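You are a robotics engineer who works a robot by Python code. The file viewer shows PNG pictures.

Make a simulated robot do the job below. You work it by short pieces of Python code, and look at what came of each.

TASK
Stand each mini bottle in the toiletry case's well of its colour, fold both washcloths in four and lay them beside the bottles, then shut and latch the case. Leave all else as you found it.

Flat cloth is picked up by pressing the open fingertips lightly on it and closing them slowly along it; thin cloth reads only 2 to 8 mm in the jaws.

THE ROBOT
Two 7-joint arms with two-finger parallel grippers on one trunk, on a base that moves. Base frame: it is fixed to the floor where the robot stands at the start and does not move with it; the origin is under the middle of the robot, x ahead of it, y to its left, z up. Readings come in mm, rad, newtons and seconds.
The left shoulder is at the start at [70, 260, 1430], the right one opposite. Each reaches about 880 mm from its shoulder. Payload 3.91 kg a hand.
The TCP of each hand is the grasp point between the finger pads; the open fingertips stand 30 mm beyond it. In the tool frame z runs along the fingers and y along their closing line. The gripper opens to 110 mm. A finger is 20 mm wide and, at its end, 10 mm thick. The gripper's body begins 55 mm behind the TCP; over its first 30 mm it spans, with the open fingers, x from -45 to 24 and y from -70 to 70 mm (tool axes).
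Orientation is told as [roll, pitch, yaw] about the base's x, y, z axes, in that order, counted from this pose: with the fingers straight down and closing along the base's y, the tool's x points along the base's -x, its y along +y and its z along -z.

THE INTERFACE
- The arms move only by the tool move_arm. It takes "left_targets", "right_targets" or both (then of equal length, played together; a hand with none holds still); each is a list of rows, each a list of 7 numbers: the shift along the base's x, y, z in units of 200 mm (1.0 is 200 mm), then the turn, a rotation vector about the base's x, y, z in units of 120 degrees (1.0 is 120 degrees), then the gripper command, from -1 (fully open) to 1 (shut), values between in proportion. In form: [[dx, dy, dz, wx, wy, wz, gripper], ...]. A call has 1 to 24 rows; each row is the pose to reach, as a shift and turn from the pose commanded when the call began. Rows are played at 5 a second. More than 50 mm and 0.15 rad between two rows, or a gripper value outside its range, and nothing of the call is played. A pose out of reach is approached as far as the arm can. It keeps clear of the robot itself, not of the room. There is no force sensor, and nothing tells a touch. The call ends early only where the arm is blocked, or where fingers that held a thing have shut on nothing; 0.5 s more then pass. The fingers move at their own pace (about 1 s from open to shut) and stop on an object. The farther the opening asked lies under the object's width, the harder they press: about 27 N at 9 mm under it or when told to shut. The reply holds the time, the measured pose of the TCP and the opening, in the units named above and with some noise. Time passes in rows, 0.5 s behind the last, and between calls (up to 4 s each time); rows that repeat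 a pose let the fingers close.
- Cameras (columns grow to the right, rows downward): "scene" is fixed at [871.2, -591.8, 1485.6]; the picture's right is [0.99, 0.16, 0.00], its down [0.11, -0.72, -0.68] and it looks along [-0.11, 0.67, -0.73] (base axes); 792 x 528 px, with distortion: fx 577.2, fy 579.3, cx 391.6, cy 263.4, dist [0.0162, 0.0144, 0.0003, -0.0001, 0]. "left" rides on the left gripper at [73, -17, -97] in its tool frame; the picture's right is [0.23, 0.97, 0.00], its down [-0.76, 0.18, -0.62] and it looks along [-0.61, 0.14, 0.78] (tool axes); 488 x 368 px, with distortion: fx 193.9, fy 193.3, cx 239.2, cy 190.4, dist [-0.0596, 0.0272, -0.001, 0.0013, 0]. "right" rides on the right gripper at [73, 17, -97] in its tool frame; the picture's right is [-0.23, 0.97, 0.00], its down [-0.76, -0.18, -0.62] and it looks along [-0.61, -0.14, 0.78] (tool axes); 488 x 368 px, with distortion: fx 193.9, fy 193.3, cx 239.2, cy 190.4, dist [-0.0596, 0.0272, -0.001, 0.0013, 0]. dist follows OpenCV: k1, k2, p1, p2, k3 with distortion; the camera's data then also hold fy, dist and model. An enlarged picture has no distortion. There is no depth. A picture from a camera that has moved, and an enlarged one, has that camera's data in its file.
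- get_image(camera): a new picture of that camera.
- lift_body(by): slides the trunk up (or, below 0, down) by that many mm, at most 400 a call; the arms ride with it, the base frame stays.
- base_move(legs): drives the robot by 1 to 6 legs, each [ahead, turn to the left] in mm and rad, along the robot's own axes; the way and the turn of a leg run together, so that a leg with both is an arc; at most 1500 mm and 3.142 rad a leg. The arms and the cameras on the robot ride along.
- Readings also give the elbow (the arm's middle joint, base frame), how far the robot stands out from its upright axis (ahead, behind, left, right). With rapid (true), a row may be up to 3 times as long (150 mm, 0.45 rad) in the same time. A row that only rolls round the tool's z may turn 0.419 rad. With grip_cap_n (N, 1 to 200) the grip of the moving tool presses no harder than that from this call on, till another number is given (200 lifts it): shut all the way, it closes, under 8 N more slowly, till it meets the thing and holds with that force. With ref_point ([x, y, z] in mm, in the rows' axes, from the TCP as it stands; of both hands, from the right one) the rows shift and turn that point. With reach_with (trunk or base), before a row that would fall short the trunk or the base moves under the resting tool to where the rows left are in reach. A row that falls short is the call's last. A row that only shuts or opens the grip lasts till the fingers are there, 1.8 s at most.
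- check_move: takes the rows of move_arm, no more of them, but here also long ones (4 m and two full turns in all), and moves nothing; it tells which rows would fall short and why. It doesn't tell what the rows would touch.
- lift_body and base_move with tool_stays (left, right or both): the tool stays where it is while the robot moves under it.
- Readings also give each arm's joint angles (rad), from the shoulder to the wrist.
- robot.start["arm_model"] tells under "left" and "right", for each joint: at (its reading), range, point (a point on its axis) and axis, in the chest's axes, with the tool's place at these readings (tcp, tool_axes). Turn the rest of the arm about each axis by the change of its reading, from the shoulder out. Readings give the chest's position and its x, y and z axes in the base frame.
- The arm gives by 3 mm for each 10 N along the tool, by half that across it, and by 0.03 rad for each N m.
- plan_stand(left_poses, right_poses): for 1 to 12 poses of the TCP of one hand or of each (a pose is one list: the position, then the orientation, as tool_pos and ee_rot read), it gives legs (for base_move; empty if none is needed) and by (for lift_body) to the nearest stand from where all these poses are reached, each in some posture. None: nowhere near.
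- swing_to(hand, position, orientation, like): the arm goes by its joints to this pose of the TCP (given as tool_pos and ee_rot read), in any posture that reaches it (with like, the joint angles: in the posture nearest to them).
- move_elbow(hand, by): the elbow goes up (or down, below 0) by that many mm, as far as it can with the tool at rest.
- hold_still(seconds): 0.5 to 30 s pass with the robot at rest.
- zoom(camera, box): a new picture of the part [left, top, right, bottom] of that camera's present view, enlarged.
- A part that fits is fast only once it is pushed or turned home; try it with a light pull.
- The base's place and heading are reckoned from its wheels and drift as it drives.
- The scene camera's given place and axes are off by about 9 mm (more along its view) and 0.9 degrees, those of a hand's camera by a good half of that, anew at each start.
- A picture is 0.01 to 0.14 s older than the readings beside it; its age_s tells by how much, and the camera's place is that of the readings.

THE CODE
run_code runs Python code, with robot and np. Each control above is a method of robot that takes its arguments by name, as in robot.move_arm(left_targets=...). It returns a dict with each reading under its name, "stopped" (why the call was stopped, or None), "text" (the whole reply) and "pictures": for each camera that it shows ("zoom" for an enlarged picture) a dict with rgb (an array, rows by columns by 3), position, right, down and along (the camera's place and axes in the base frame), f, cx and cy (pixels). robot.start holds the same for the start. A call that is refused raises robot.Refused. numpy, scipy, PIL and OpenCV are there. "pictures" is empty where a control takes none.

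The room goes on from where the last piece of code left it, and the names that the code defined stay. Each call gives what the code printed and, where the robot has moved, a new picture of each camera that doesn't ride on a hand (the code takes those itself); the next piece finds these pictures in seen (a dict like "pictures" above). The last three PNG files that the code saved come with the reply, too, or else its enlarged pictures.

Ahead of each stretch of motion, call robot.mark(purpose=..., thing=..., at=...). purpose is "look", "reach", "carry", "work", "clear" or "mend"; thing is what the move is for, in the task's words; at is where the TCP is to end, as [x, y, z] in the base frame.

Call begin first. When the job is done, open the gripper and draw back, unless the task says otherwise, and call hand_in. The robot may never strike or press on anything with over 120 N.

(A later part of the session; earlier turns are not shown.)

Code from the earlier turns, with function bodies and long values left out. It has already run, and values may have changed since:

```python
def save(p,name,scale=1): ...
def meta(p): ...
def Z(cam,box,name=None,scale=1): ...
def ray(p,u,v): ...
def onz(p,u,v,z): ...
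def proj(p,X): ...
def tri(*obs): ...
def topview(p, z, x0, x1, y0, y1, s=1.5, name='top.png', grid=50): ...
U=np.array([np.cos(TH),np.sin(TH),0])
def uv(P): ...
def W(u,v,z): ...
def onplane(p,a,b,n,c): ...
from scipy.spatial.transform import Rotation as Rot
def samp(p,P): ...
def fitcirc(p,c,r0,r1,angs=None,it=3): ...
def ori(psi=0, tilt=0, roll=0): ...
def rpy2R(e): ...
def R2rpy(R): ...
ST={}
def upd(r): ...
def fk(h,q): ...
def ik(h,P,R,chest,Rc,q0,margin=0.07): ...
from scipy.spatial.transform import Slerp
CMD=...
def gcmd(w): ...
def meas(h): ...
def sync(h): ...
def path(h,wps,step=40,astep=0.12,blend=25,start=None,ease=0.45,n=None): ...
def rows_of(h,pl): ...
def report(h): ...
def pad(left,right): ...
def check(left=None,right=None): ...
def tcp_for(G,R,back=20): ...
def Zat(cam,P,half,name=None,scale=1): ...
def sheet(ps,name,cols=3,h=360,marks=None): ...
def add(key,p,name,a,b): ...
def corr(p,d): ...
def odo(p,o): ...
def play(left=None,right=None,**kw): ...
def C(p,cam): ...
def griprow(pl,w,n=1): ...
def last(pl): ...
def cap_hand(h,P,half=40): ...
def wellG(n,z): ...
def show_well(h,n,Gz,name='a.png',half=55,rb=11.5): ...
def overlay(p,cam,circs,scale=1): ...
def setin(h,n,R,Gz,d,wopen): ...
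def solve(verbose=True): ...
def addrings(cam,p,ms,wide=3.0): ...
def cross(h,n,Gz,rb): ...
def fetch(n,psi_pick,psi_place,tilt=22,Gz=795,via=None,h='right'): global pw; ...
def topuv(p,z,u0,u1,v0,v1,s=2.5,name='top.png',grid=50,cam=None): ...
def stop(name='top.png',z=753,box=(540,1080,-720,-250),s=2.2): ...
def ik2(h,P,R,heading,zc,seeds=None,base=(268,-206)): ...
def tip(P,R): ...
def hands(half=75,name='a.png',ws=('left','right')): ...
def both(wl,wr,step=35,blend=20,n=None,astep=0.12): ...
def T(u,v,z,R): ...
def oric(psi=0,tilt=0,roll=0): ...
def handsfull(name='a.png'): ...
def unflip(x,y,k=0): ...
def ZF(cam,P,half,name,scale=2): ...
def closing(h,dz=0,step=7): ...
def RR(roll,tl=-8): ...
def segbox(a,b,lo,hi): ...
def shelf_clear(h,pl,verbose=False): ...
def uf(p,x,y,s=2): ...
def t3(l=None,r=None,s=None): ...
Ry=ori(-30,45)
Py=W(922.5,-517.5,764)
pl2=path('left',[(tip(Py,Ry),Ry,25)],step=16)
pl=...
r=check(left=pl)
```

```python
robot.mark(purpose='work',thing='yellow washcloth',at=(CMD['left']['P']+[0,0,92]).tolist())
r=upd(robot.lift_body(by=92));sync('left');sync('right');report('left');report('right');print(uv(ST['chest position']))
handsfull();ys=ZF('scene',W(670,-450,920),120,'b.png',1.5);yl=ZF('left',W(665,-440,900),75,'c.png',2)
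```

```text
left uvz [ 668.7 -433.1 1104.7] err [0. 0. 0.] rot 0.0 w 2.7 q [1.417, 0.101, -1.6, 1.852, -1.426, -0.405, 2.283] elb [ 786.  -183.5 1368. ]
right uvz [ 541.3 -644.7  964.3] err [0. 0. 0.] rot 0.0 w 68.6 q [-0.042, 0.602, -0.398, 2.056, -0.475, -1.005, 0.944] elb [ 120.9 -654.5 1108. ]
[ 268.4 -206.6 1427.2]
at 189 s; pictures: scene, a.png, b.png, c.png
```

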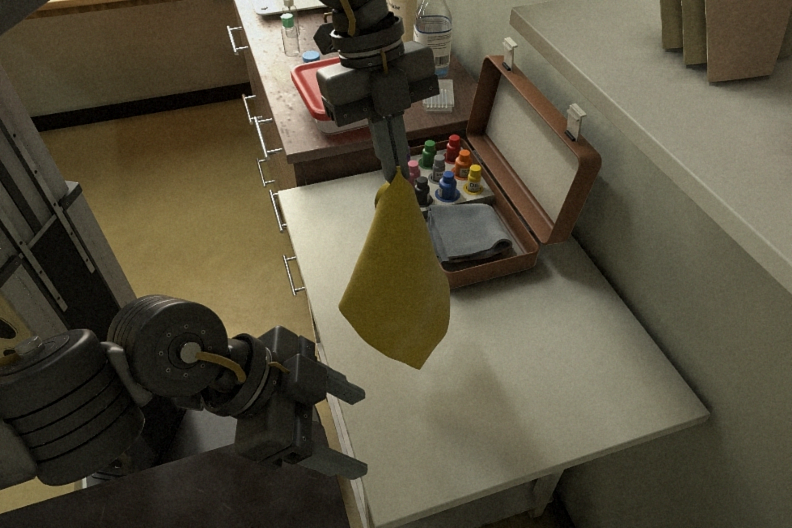

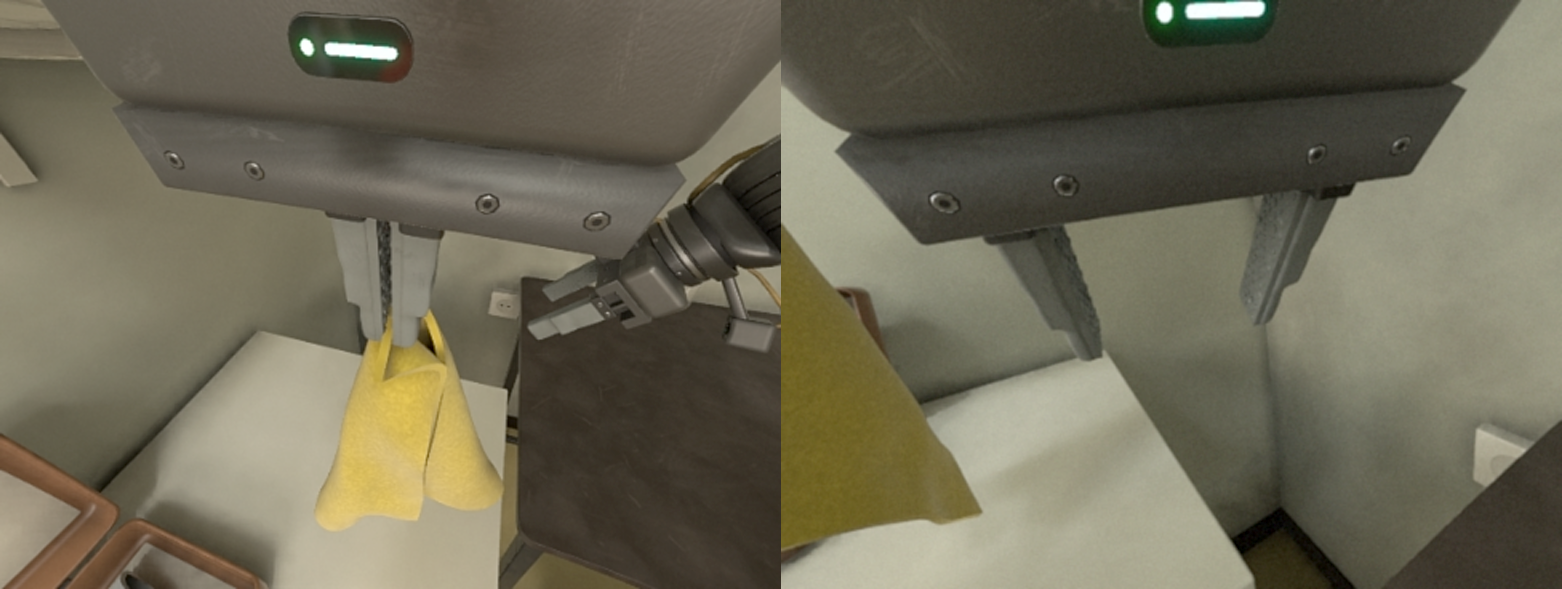

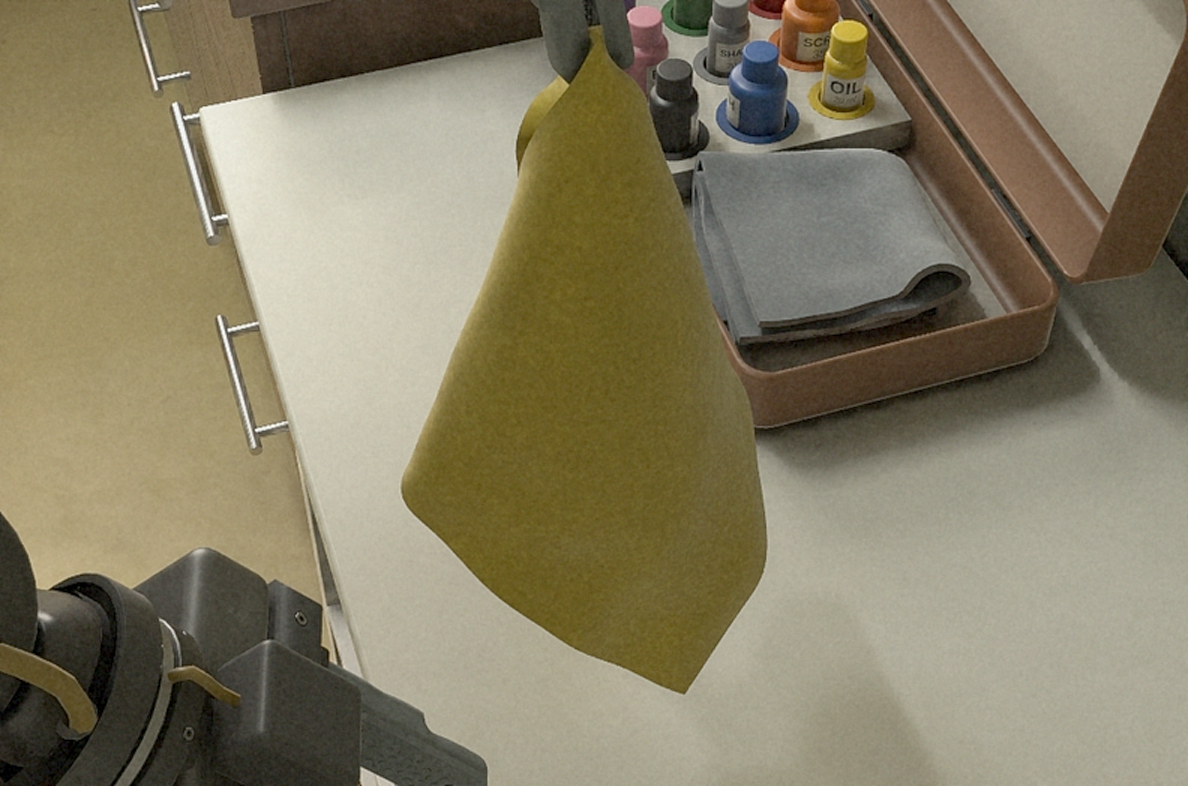

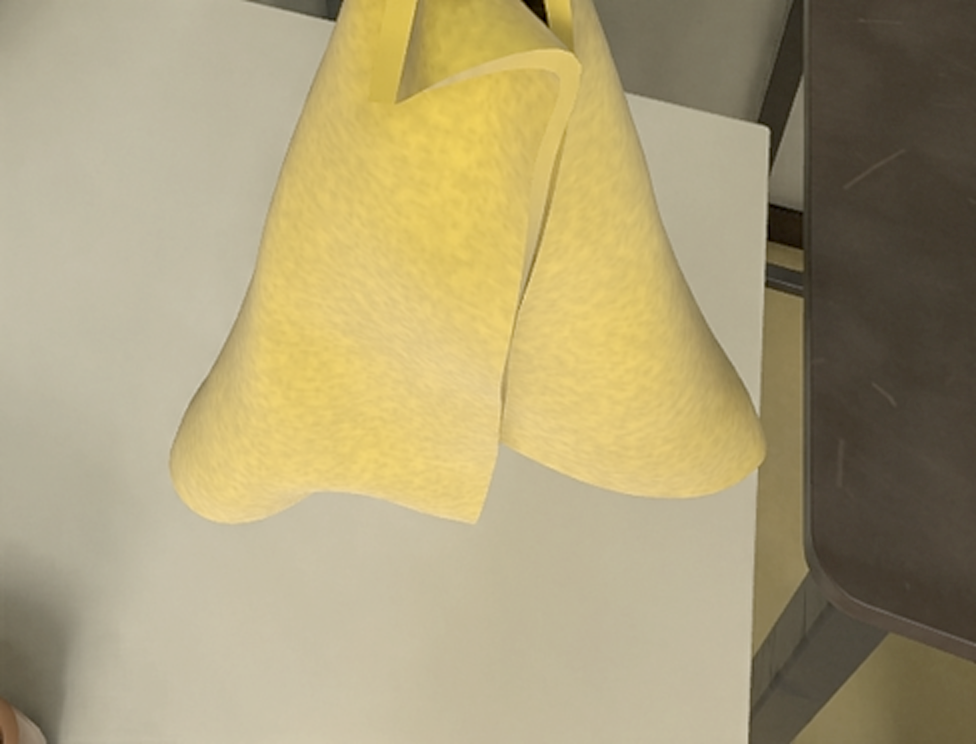

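```python
Pl,Rl_=meas('left');tl_=Pl+30*Rl_[:,2];cl=C(yl,'left')
def atdist(p,x,y,c,L):
    o,d=ray(p,x,y);b=(o-c)@d;t=-b+np.sqrt(b*b-((o-c)@(o-c)-L*L));return o+t*d
for nm,(x,y),L in(('E2 corner',(478,522),222),('E2 bottom',(330,492),228),('E1 corner',(502,443),222),('near fold',(765,455),228),('far fold',(172,470),250)):
    print(nm,uv(atdist(cl,*uf(yl,x,y),tl_,L)))
print('tip',uv(tl_))
cE=atdist(cl,*uf(yl,478,522),tl_,222)
Rz=Rot.from_euler('z',np.radians(25)).as_matrix()
tl2=W(670,-520,1078);Rl2=Rz@Rl_
cE2=tl2+Rz@(cE-tl_);print('pred',uv(cE2))
Rg=ori(-5,62);pre=cE2+W(14,0,14)-85*Rg[:,2]
pl=path('left',[(tip(tl2,Rl2),Rl2)],step=22)
pr=path('right',[(tip(pre,Rg),Rg,30)],step=30)
shelf_clear('left',pl);r=check(pl,pr);print(uv(pre))
```

```text
E2 corner [ 659.8 -429.9  854.5]
E2 bottom [ 704.8 -425.   850.8]
E1 corner [ 658.1 -451.5  854.6]
near fold [ 583.1 -466.5  867.5]
far fold [ 756.9 -418.   841.9]
tip [ 672.  -440.8 1075.9]
pred [ 654.4 -515.3  856.6]
shelf clearance [56, 54, 54, 56, 58]
check: every row is in reach
[ 593.7 -508.7  910.5]
at 191 s; pictures: scene
```

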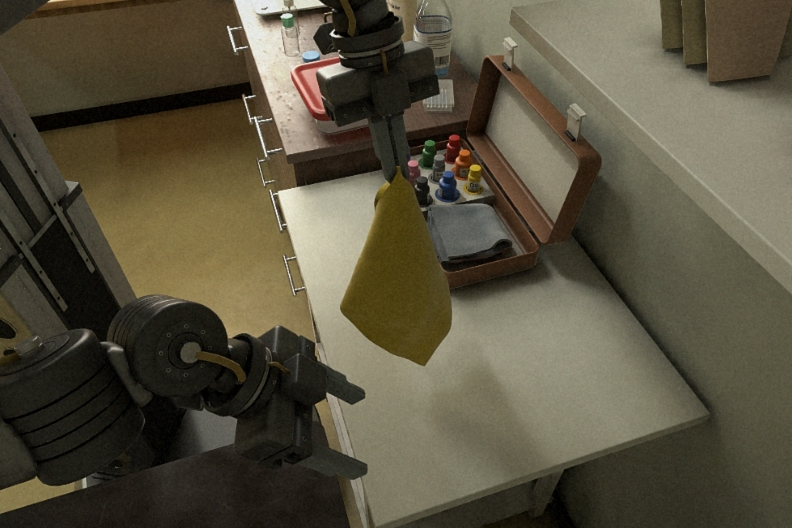

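```python
pr=path('right',[T(535,-600,930,ori(-10,50))+(40,),T(545,-508,925,Rg)+(30,),(tip(pre,Rg),Rg,30)],step=30,blend=15)
pl=path('left',[(tip(tl2,Rl2),Rl2)],n=len(pr)-1)
r=check(pl,pr)
if 'every row' in r['text']:
    robot.mark(purpose='reach',thing='yellow washcloth',at=tip(cE2,Rg).tolist())
    play(pl,pr)
    yl=ZF('left',cE2+[0,0,20],50,'a.png',2);yr=ZF('right',cE2+[0,0,20],70,'b.png',2)
```

```text
check: every row is in reach
left uvz [ 663.8 -513.8 1107. ] err [0.  0.6 0.2] rot 0.005 w 2.7 q [1.602, -0.192, -1.85, 1.508, -1.258, -0.227, 2.702] elb [ 726.5 -274.4 1430. ]
right uvz [ 567.4 -506.5  925. ] err [ 0.1 -0.1  0.4] rot 0.003 w 31.5 q [-0.274, 0.295, -0.574, 1.888, 0.171, -0.436, 0.11] elb [  95.4 -514.9 1067. ]
t 192.8 chest [ 268.  -206.4 1427.1]
at 193 s; pictures: scene, a.png, b.png
```

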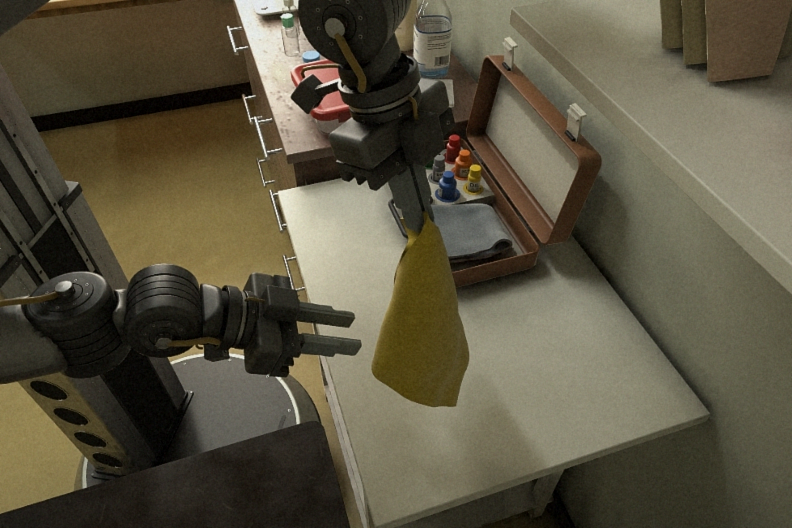

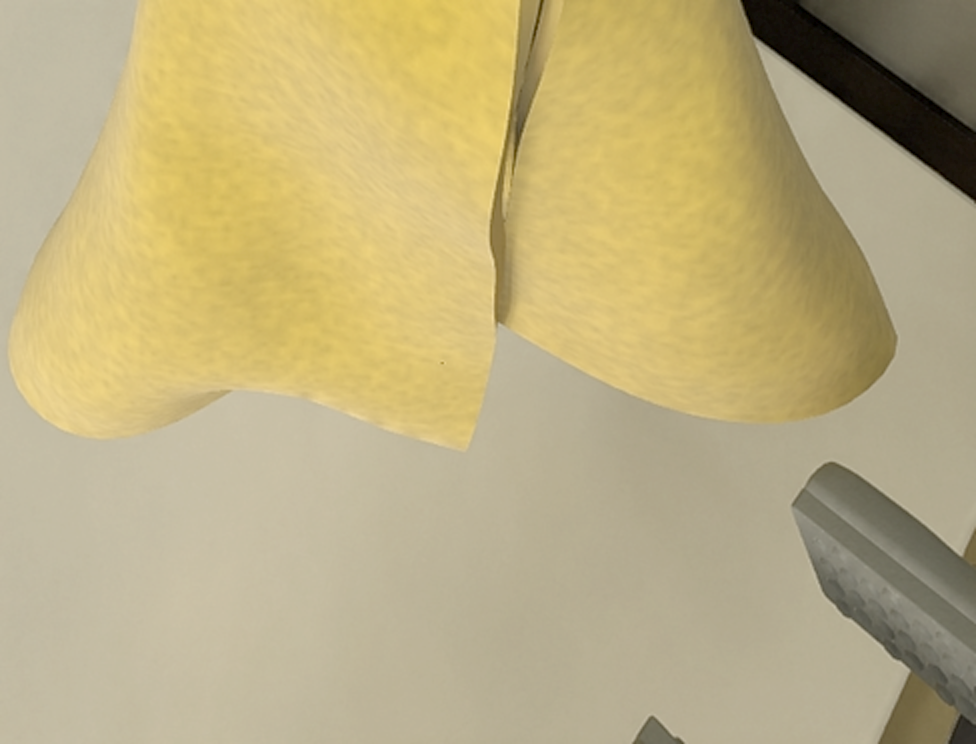

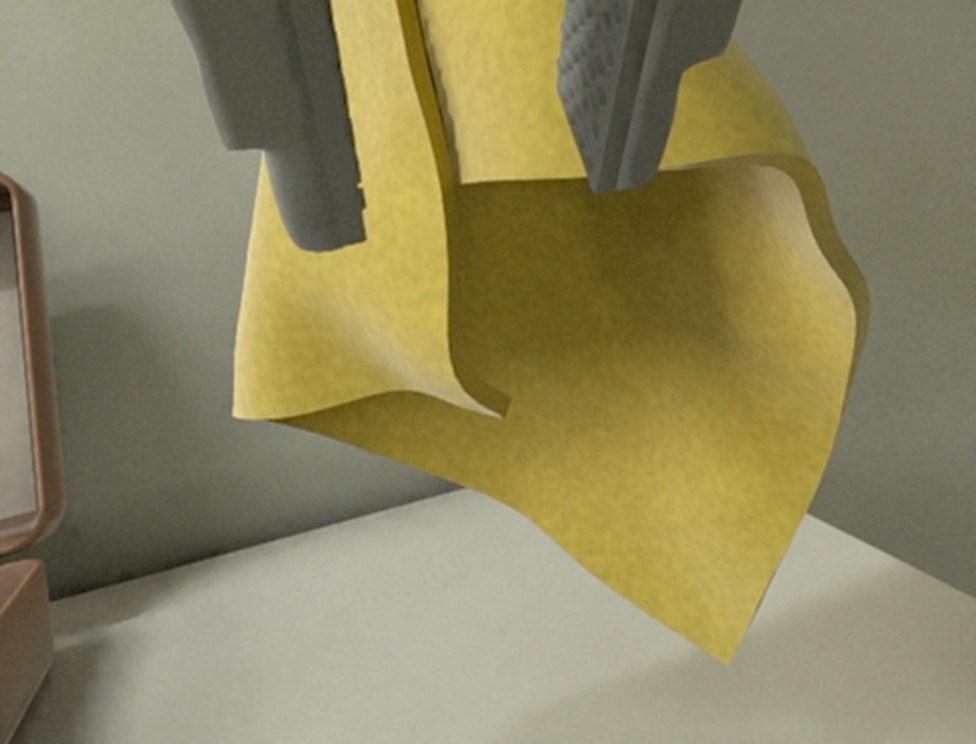

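```python
cl,cr_=C(yl,'left'),C(yr,'right')
print('corner',t3((465,450),(503,415)));print('bend',t3((465,450),(452,355)));print('bend2',t3((465,450),(448,300)))
print('E1 corner',t3((498,320),(461,184)));print('valley',t3((235,390),(405,391)));print('farfold',t3((100,438),(236,416)))
yl2=ZF('left',cE2+[0,0,20],50,'a.png',2);yr2=ZF('right',cE2+[0,0,20],70,'b.png',2)
```

```text
corner (array([ 647.9, -513. ,  864.8]), [3.9, 3.9])
bend (array([ 645.8, -507.6,  878.5]), [1.5, 1.5])
bend2 (array([ 643.9, -507.1,  888.6]), [3.1, 3.1])
E1 corner (array([ 647.8, -517.2,  910.1]), [0.4, 0.4])
valley (array([ 686.4, -494.6,  867.1]), [8.5, 8.5])
farfold (array([ 699.3, -464.3,  869.5]), [0.7, 0.7])
at 195 s; pictures: a.png, b.png
```

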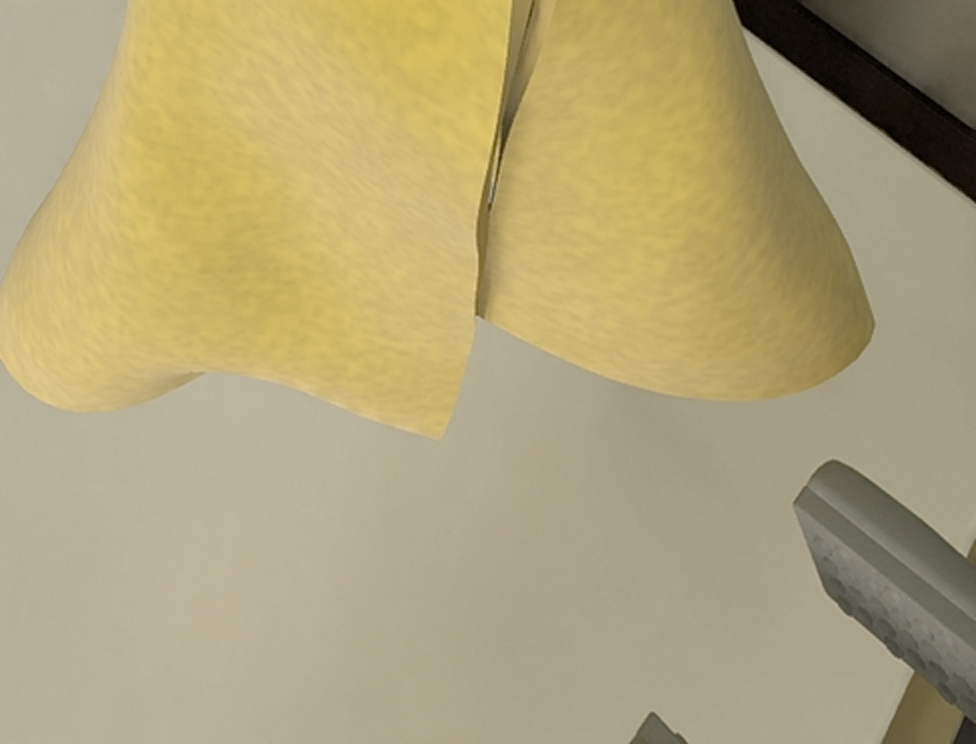

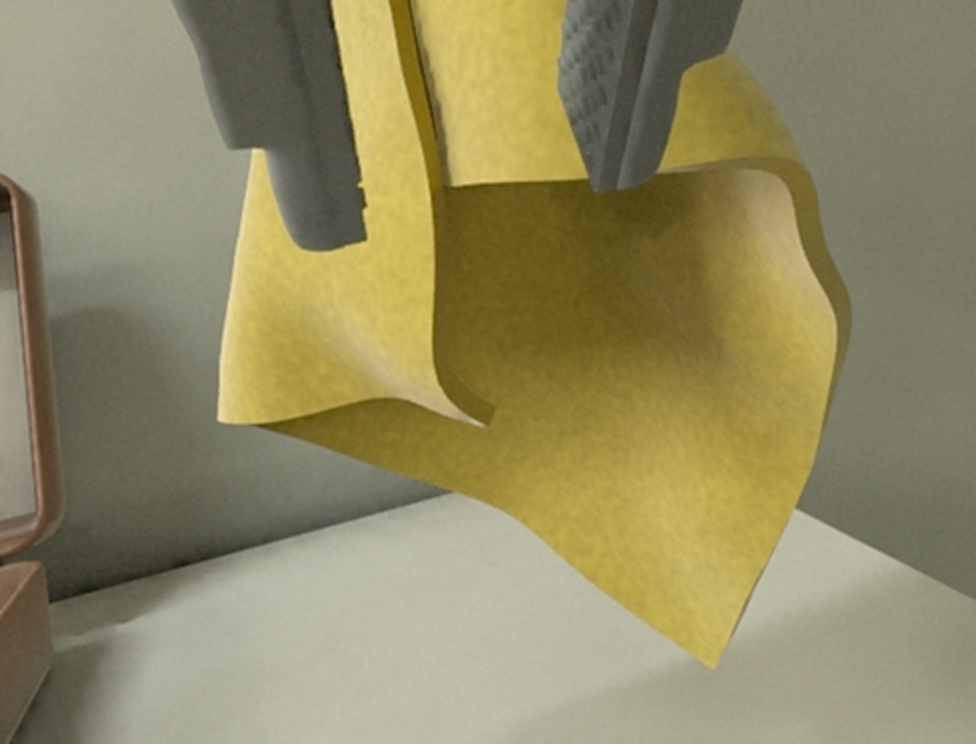

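```python
Rg=ori(0,68);Pg_=W(660,-504,875)
pr=path('right',[(tip(Pg_-45*Rg[:,2],Rg),Rg,34),(tip(Pg_,Rg),Rg,34)],step=20,blend=8)
r=check(right=pr)
if 'every row' in r['text']:
    play(right=griprow(pr,0))
    yl=ZF('left',Pg_+[0,0,10],50,'a.png',2);yr=ZF('right',Pg_,70,'b.png',2)
```

```text
check: every row is in reach
right uvz [ 632.4 -504.5  887. ] err [ 0.2 -0.5  0.8] rot 0.005 w 2.7 q [-0.103, 0.232, -0.602, 1.567, 0.075, -0.175, 0.157] elb [ 161.5 -523.7 1054. ]
t 197.5 chest [ 268.1 -206.3 1427.1]
at 198 s; pictures: scene, a.png, b.png
```

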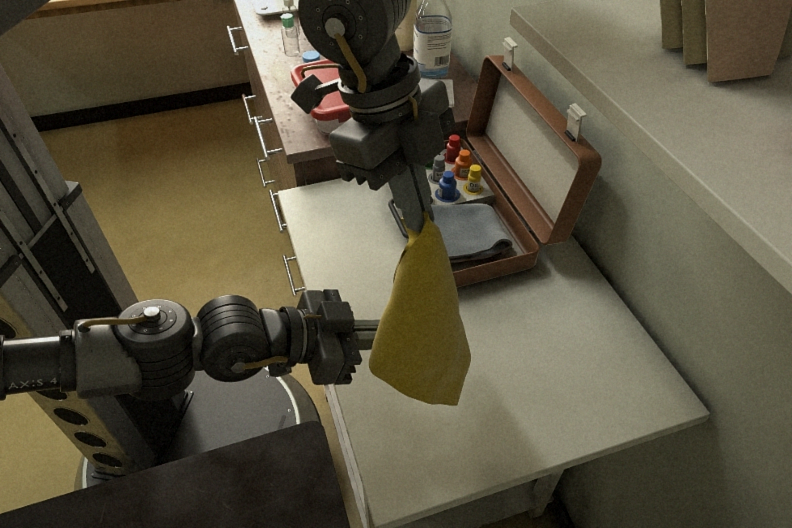

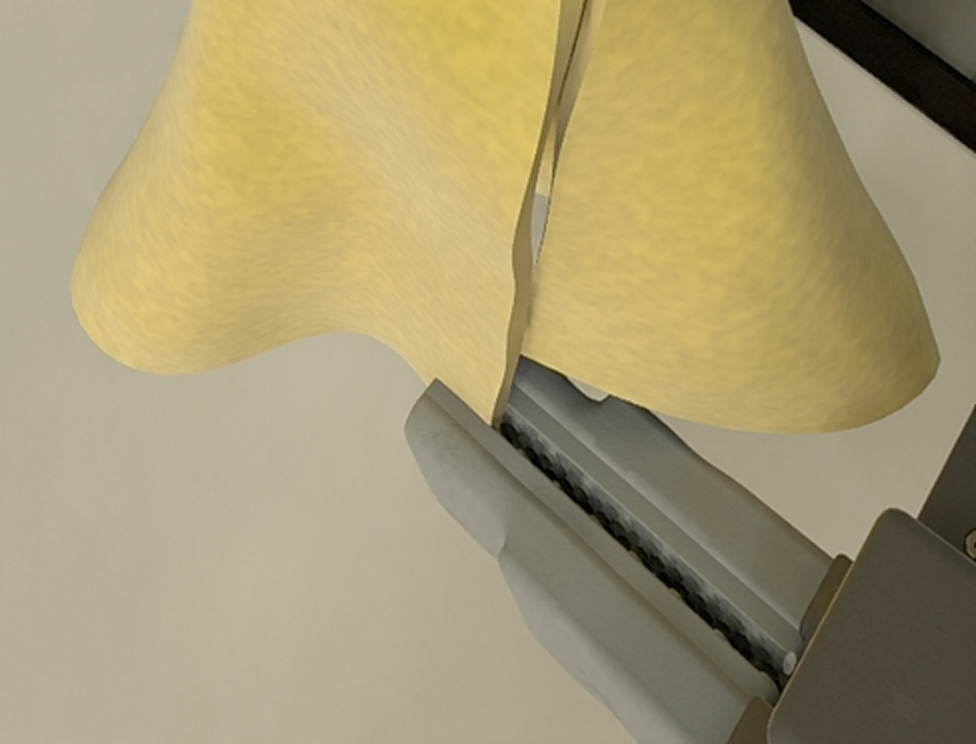

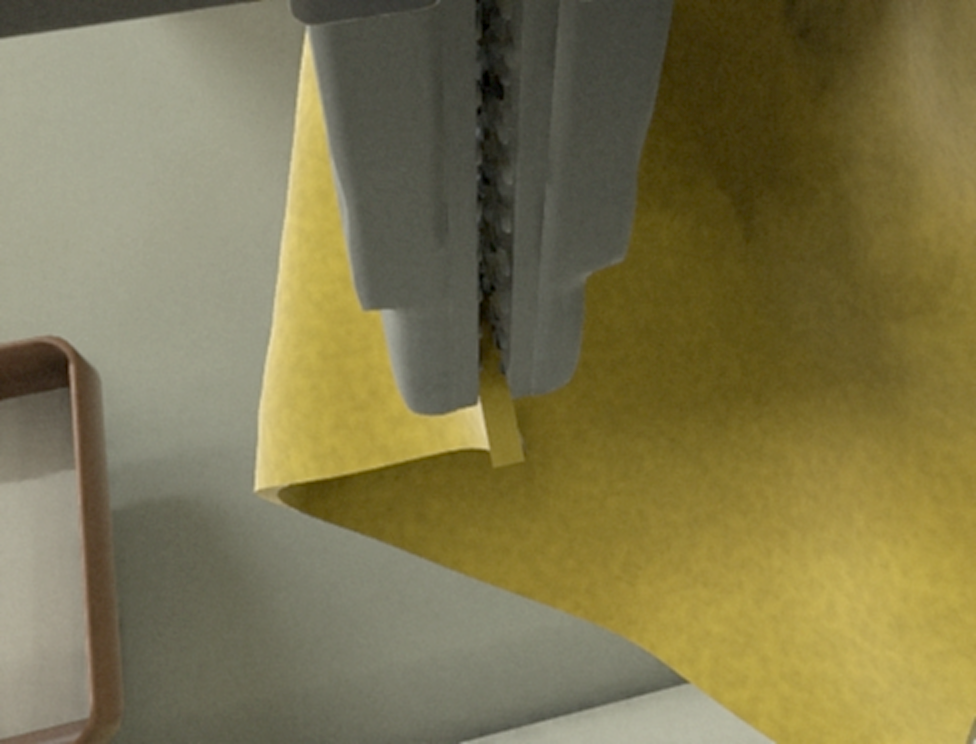

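```python
def LH(tilt,phi):
    R_=ori(-90,tilt);return Rot.from_rotvec(-np.radians(phi)*R_[:,2]).as_matrix()@R_
print(uv(-LH(50,65)[:,0]*100),uv(LH(50,65)[:,2]*100))
def pair(ls,rs,n):
    # same timing for both hands: waypoints are reached together
    out=[]
    for h,ws in(('left',ls),('right',rs)):
        Rs_=[CMD[h]['R']]+[w[1] for w in ws];Ts=np.array([CMD[h]['P']+30*CMD[h]['R'][:,2]]+[W(*w[0]) for w in ws])
        from scipy.interpolate import PchipInterpolator
        k=np.arange(len(Rs_));sp=PchipInterpolator(k,Ts);sl=Slerp(k,Rot.from_matrix(np.array(Rs_)))
        wt=np.ones(n);wt[0]=0.7;wt[-1]=0.45;wt[-2]=0.85;ts=np.minimum(np.cumsum(wt)/wt.sum()*k[-1],k[-1])
        out.append([(sp(t)-30*sl(t).as_matrix()[:,2],sl(t).as_matrix(),CMD[h]['w']) for t in ts])
    return out
def gaps(pl,pr): return [round(np.linalg.norm(a[0]+30*a[1][:,2]-b[0]-30*b[1][:,2])) for a,b in zip(pl,pr)]
for phi in(65,55,40):
    ls=[((685,-490,1080),LH(28,35)),((675,-450,1080),LH(40,(35+phi)/2)),((650,-400,1080),LH(50,phi))]
    rs=[((600,-535,915),Rot.from_rotvec(-0.5*Rg[:,2]).as_matrix()@ori(0,55)),((590,-590,995),oric(70,5,-42)),((650,-596,1080),oric(90,-15,-28))]
    pl,pr=pair(ls,rs,18);print(phi,gaps(pl,pr));shelf_clear('left',pl);r=check(pl,pr)
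    if 'every row' in r['text']: break
```

```text
[ 90.6 -27.2  32.4] [  0.  -76.6 -64.3]
65 [202, 199, 197, 195, 193, 191, 189, 187, 186, 186, 185, 184, 183, 183, 185, 189, 193, 196]
shelf clearance [56, 50, 46, 43, 40, 38, 39, 43, 49, 56, 66, 77, 89, 96, 105, 114, 124, 129]
check: every row is in reach
at 199 s; pictures: scene
```

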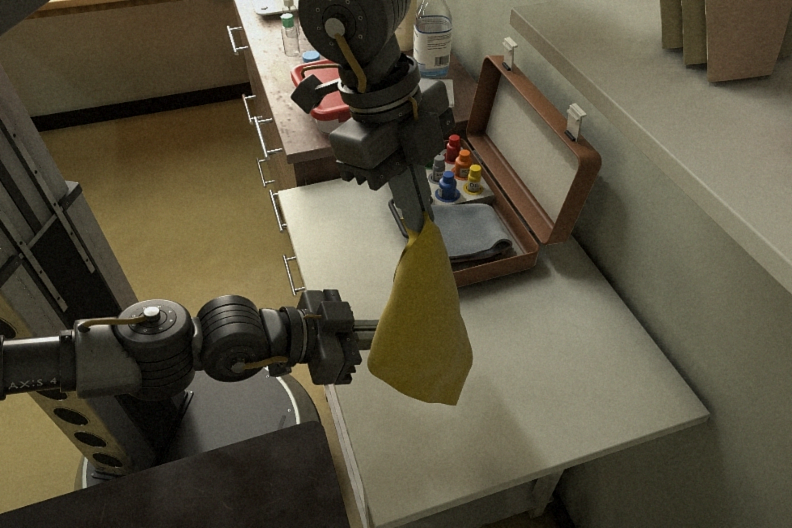

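```python
robot.mark(purpose='work',thing='yellow washcloth',at=pr[-1][0].tolist())
play(pl,pr)
handsfull();ys=ZF('scene',W(660,-500,950),130,'b.png',1.5);hands(60,'c.png');
```

```text
Traceback (most recent call last):
  File "code81", line 3, in <module>
    play(pl,pr)
    ~~~~^^^^^^^
  File "code15", line 6, in play
    r=upd(robot.move_arm(**{h+'_targets':rows_of(h,p[i:i+sz]) for h,p in pl.items()},**kw))
          ~~~~~~~~~~~~~~^^^^^^^^^^^^^^^^^^^^^^^^^^^^^^^^^^^^^^^^^^^^^^^^^^^^^^^^^^^^^^^^^^
Refused: row 7 steps farther than a row can; nothing moved
at 199 s; pictures: scene
```

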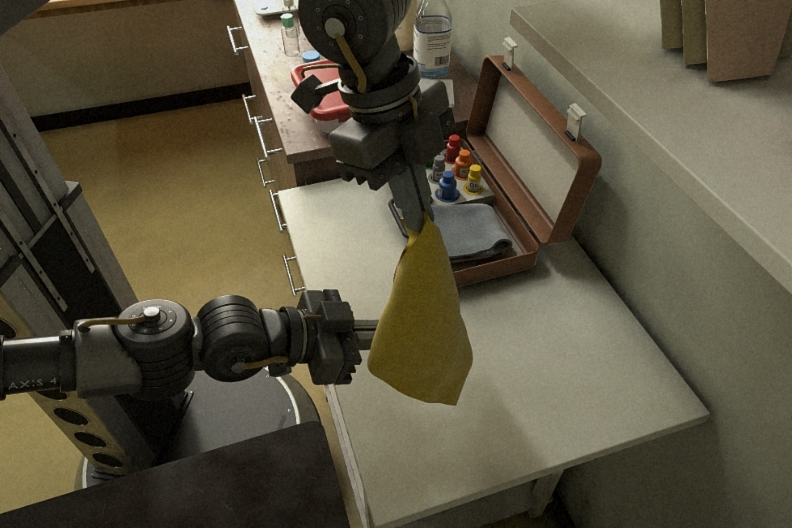

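```python
Rend=oric(90,-15,-28);sl=Slerp([0,1],Rot.from_matrix(np.array([CMD['right']['R'],Rend])))
rs=[((600,-535,915),sl(0.33).as_matrix()),((590,-590,995),sl(0.66).as_matrix()),((650,-596,1080),Rend)]
pl,pr=pair(ls,rs,18)
def steps(h,p):
    q=[(CMD[h]['P'],CMD[h]['R'])]+[x[:2] for x in p]
    return round(max(np.linalg.norm(b[0]-a[0]) for a,b in zip(q,q[1:])),1),round(max(Rot.from_matrix(b[1]@a[1].T).magnitude() for a,b in zip(q,q[1:])),3)
print(steps('left',pl),steps('right',pr),[uv(x[1][:,2]*100).tolist() for x in pr[::4]])
r=check(pl,pr)
if 'every row' in r['text'] and steps('right',pr)[1]<0.15:
    play(pl,pr)
    handsfull();ys=ZF('scene',W(660,-500,950),130,'b.png',1.5);hands(60,'c.png');
```

```text
(np.float64(11.1), 0.069) (np.float64(20.7), 0.107) [[91.5, 1.3, -40.3], [82.3, 4.9, -56.7], [70.3, 1.3, -71.1], [57.5, -9.1, -81.3], [46.5, -23.9, -85.3]]
check: every row is in reach
left uvz [ 649.4 -375.4 1099.5] err [-0.6  1.6  0.2] rot 0.004 w 2.7 q [1.107, 0.639, -1.667, 2.244, -0.445, -0.719, 2.578] elb [ 801.6   28.4 1281. ]
right uvz [ 636.6 -588.7 1106.3] err [ 0.2 -0.5  0.7] rot 0.006 w 2.7 q [1.515, 0.387, -1.834, 2.112, -1.461, -0.731, 1.332] elb [ 467.  -741.5 1400. ]
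t 203.7 chest [ 268.2 -206.4 1427.7]
at 205 s; pictures: scene, a.png, b.png, c.png
```

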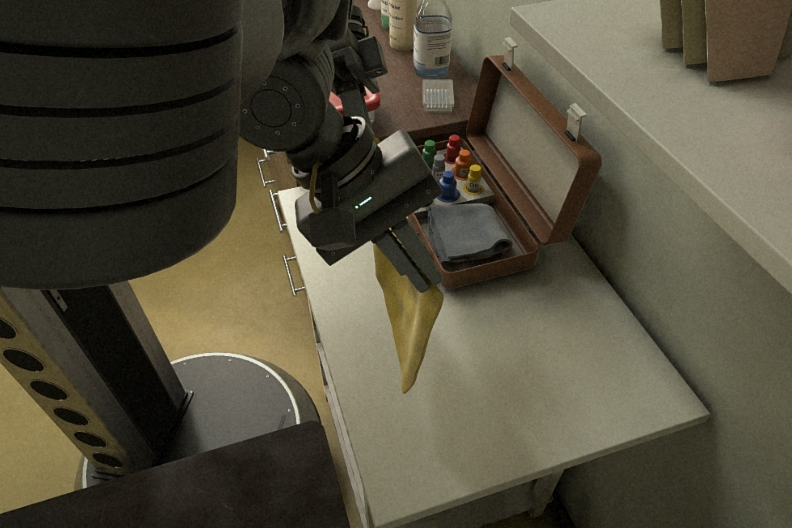

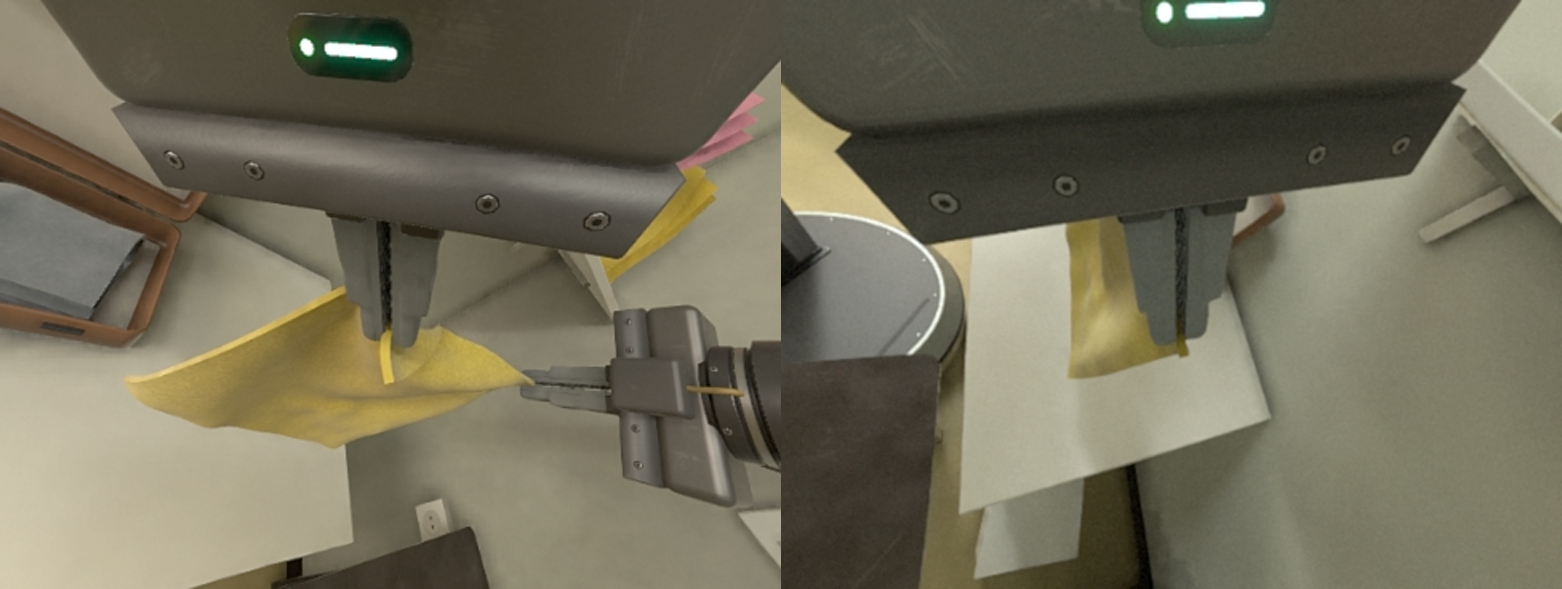

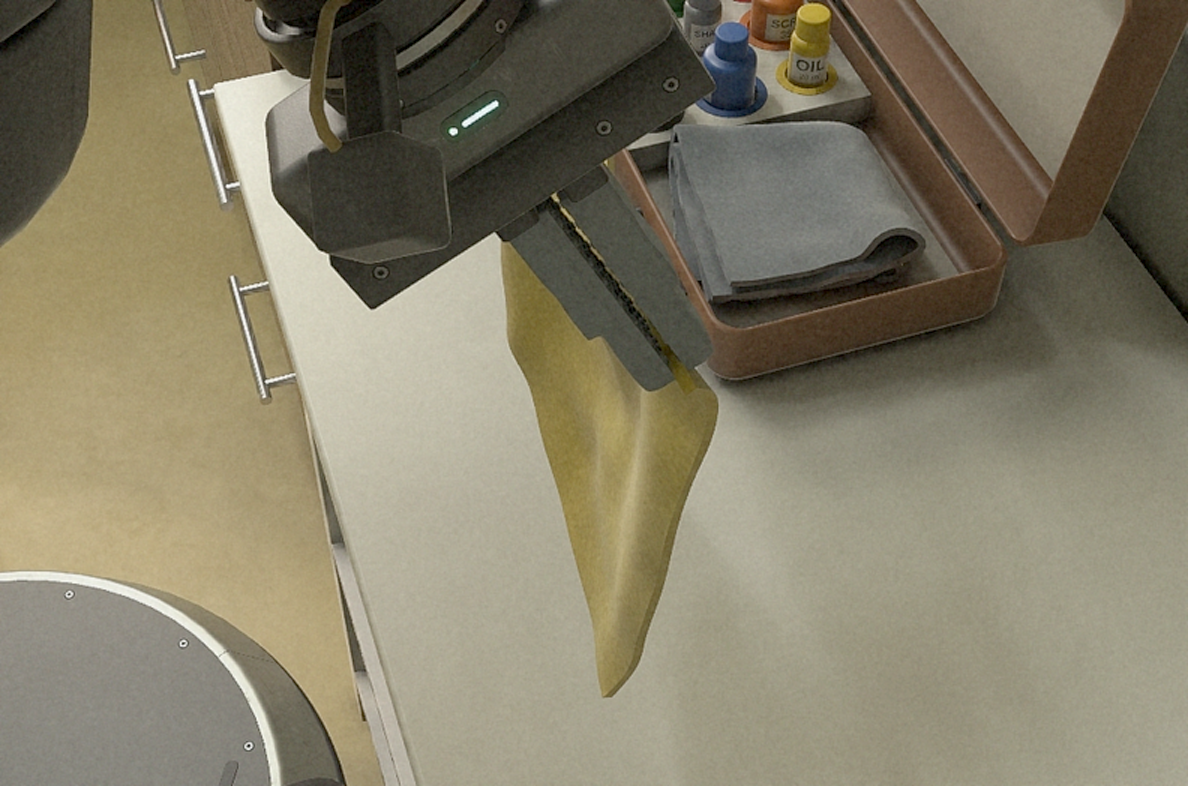

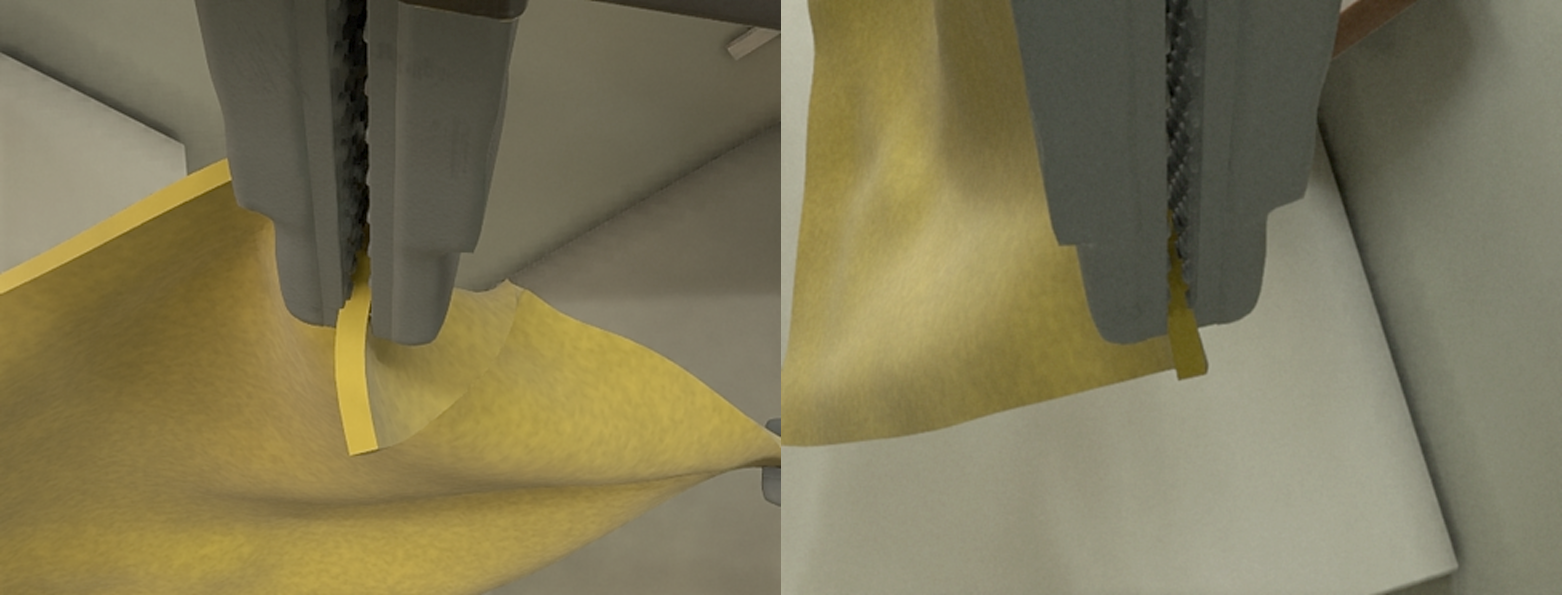

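```python
ps=handsfull();S=robot.get_image(camera='scene')['pictures']['scene']
def unf(x,y,k=0): return 487-(x-781*k)/1.6,367-y/1.6
cl,cr_=C(ps[0],'left'),C(ps[1],'right')
X,e=tri((cl,*unf(335,447)),(cr_,*unf(1070,377,1)),(C(S,'scene'),405,391));print('BR',uv(X),e)
Pl,Rl_=meas('left');tl_=Pl+30*Rl_[:,2]
for L in(190,205,220): print('BL',uv(atdist(cl,*unf(127,380),tl_,L)))
print(uv(onplane(cl,*unf(127,380),U,660)))
yl=ZF('left',W(655,-480,950),120,'b.png',2)
```

```text
BR [ 654.8 -569.6  847.3] [5.1, 9.9, 14.2]
BL [ 682.3 -338.1  903.1]
BL [ 689.1 -341.2  887.4]
BL [ 695.7 -344.3  872.1]
[ 660.  -327.9  954.7]
at 206 s; pictures: a.png, b.png
```

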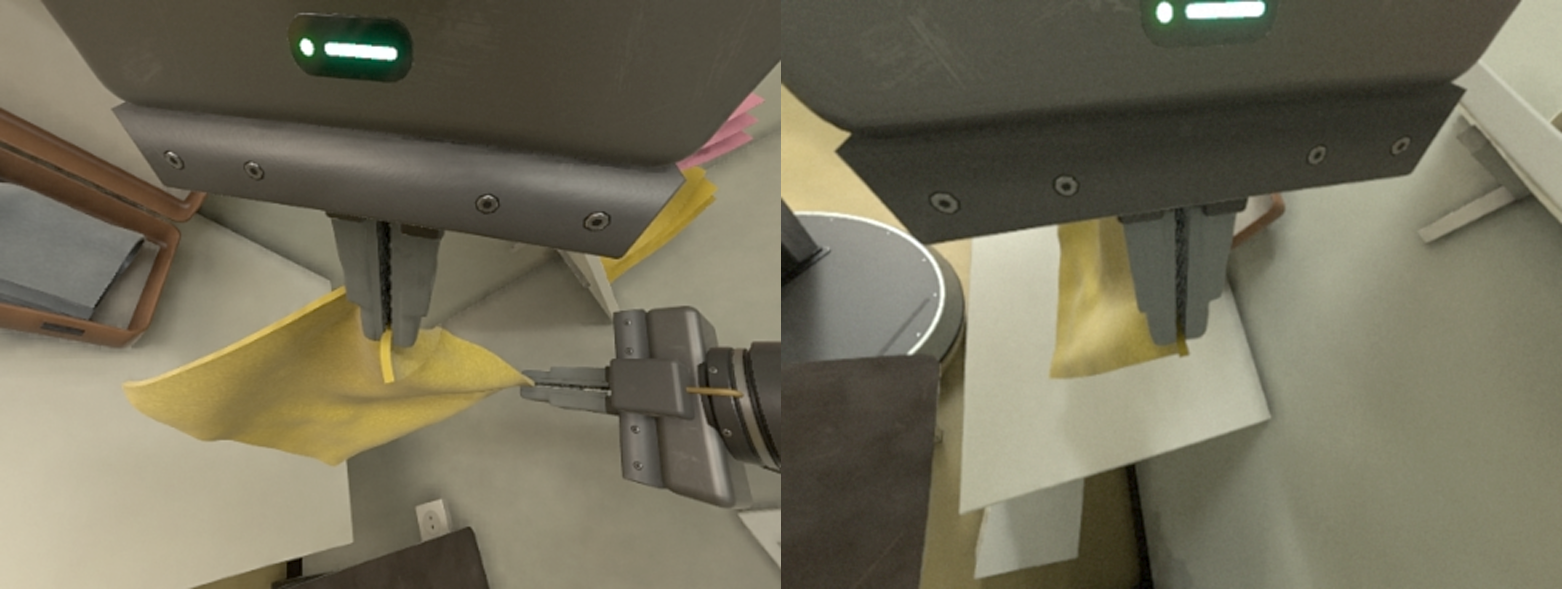

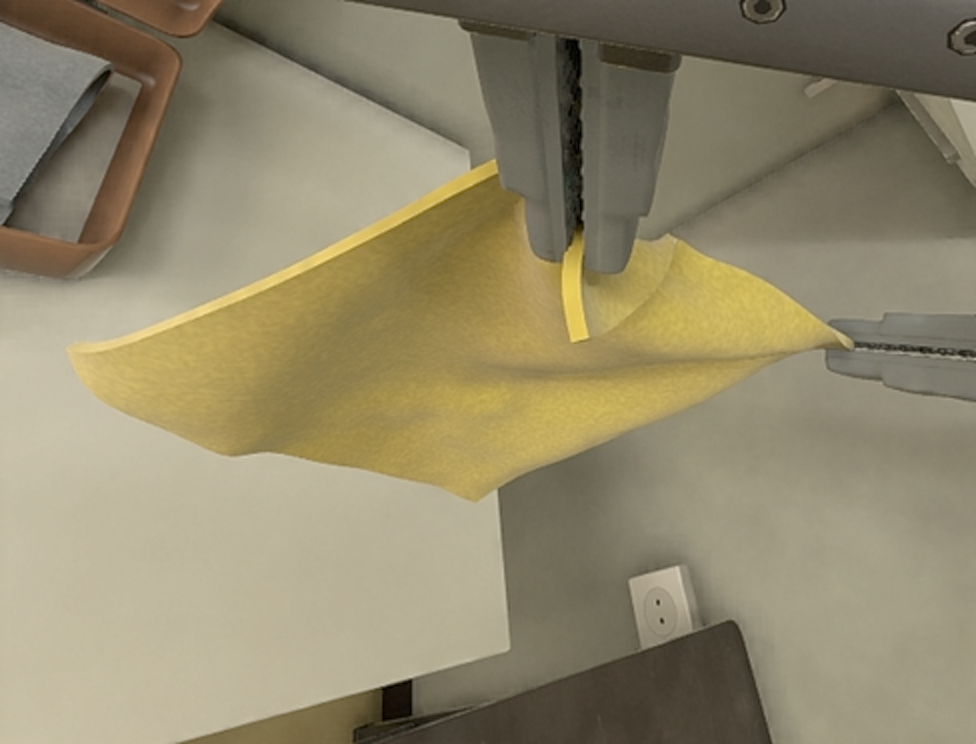

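```python
robot.mark(purpose='work',thing='yellow washcloth',at=W(625,-615,1020).tolist())
r=upd(robot.lift_body(by=-85));sync('left');sync('right');print(uv(ST['chest position']))
RLy=LH(48,65);RRy=oric(90,-15,-20)
pl,pr=pair([((625,-412,988),RLy)],[((628,-621,998),RRy)],4)
print(gaps(pl,pr));r=check(pl,pr)
if 'every row' in r['text']:
    play(pl,pr)
    ps=handsfull();yl=ZF('left',W(635,-490,860),120,'b.png',2)
```

```text
[ 267.7 -205.9 1343.3]
[200, 204, 207, 209]
check: every row is in reach
left uvz [ 625.1 -389.8 1007.8] err [ 0.1 -0.1 -0.3] rot 0.003 w 2.7 q [1.138, 0.538, -1.709, 2.246, -0.504, -0.803, 2.684] elb [ 803.1  -10.5 1195. ]
right uvz [ 618.9 -613.  1025.1] err [ 0.8  0.2 -0.1] rot 0.004 w 2.7 q [1.642, 0.417, -1.957, 2.098, -1.346, -0.536, 1.23] elb [ 459.4 -750.  1355. ]
t 208.9 chest [ 268.4 -205.9 1341.4]
at 210 s; pictures: scene, a.png, b.png
```

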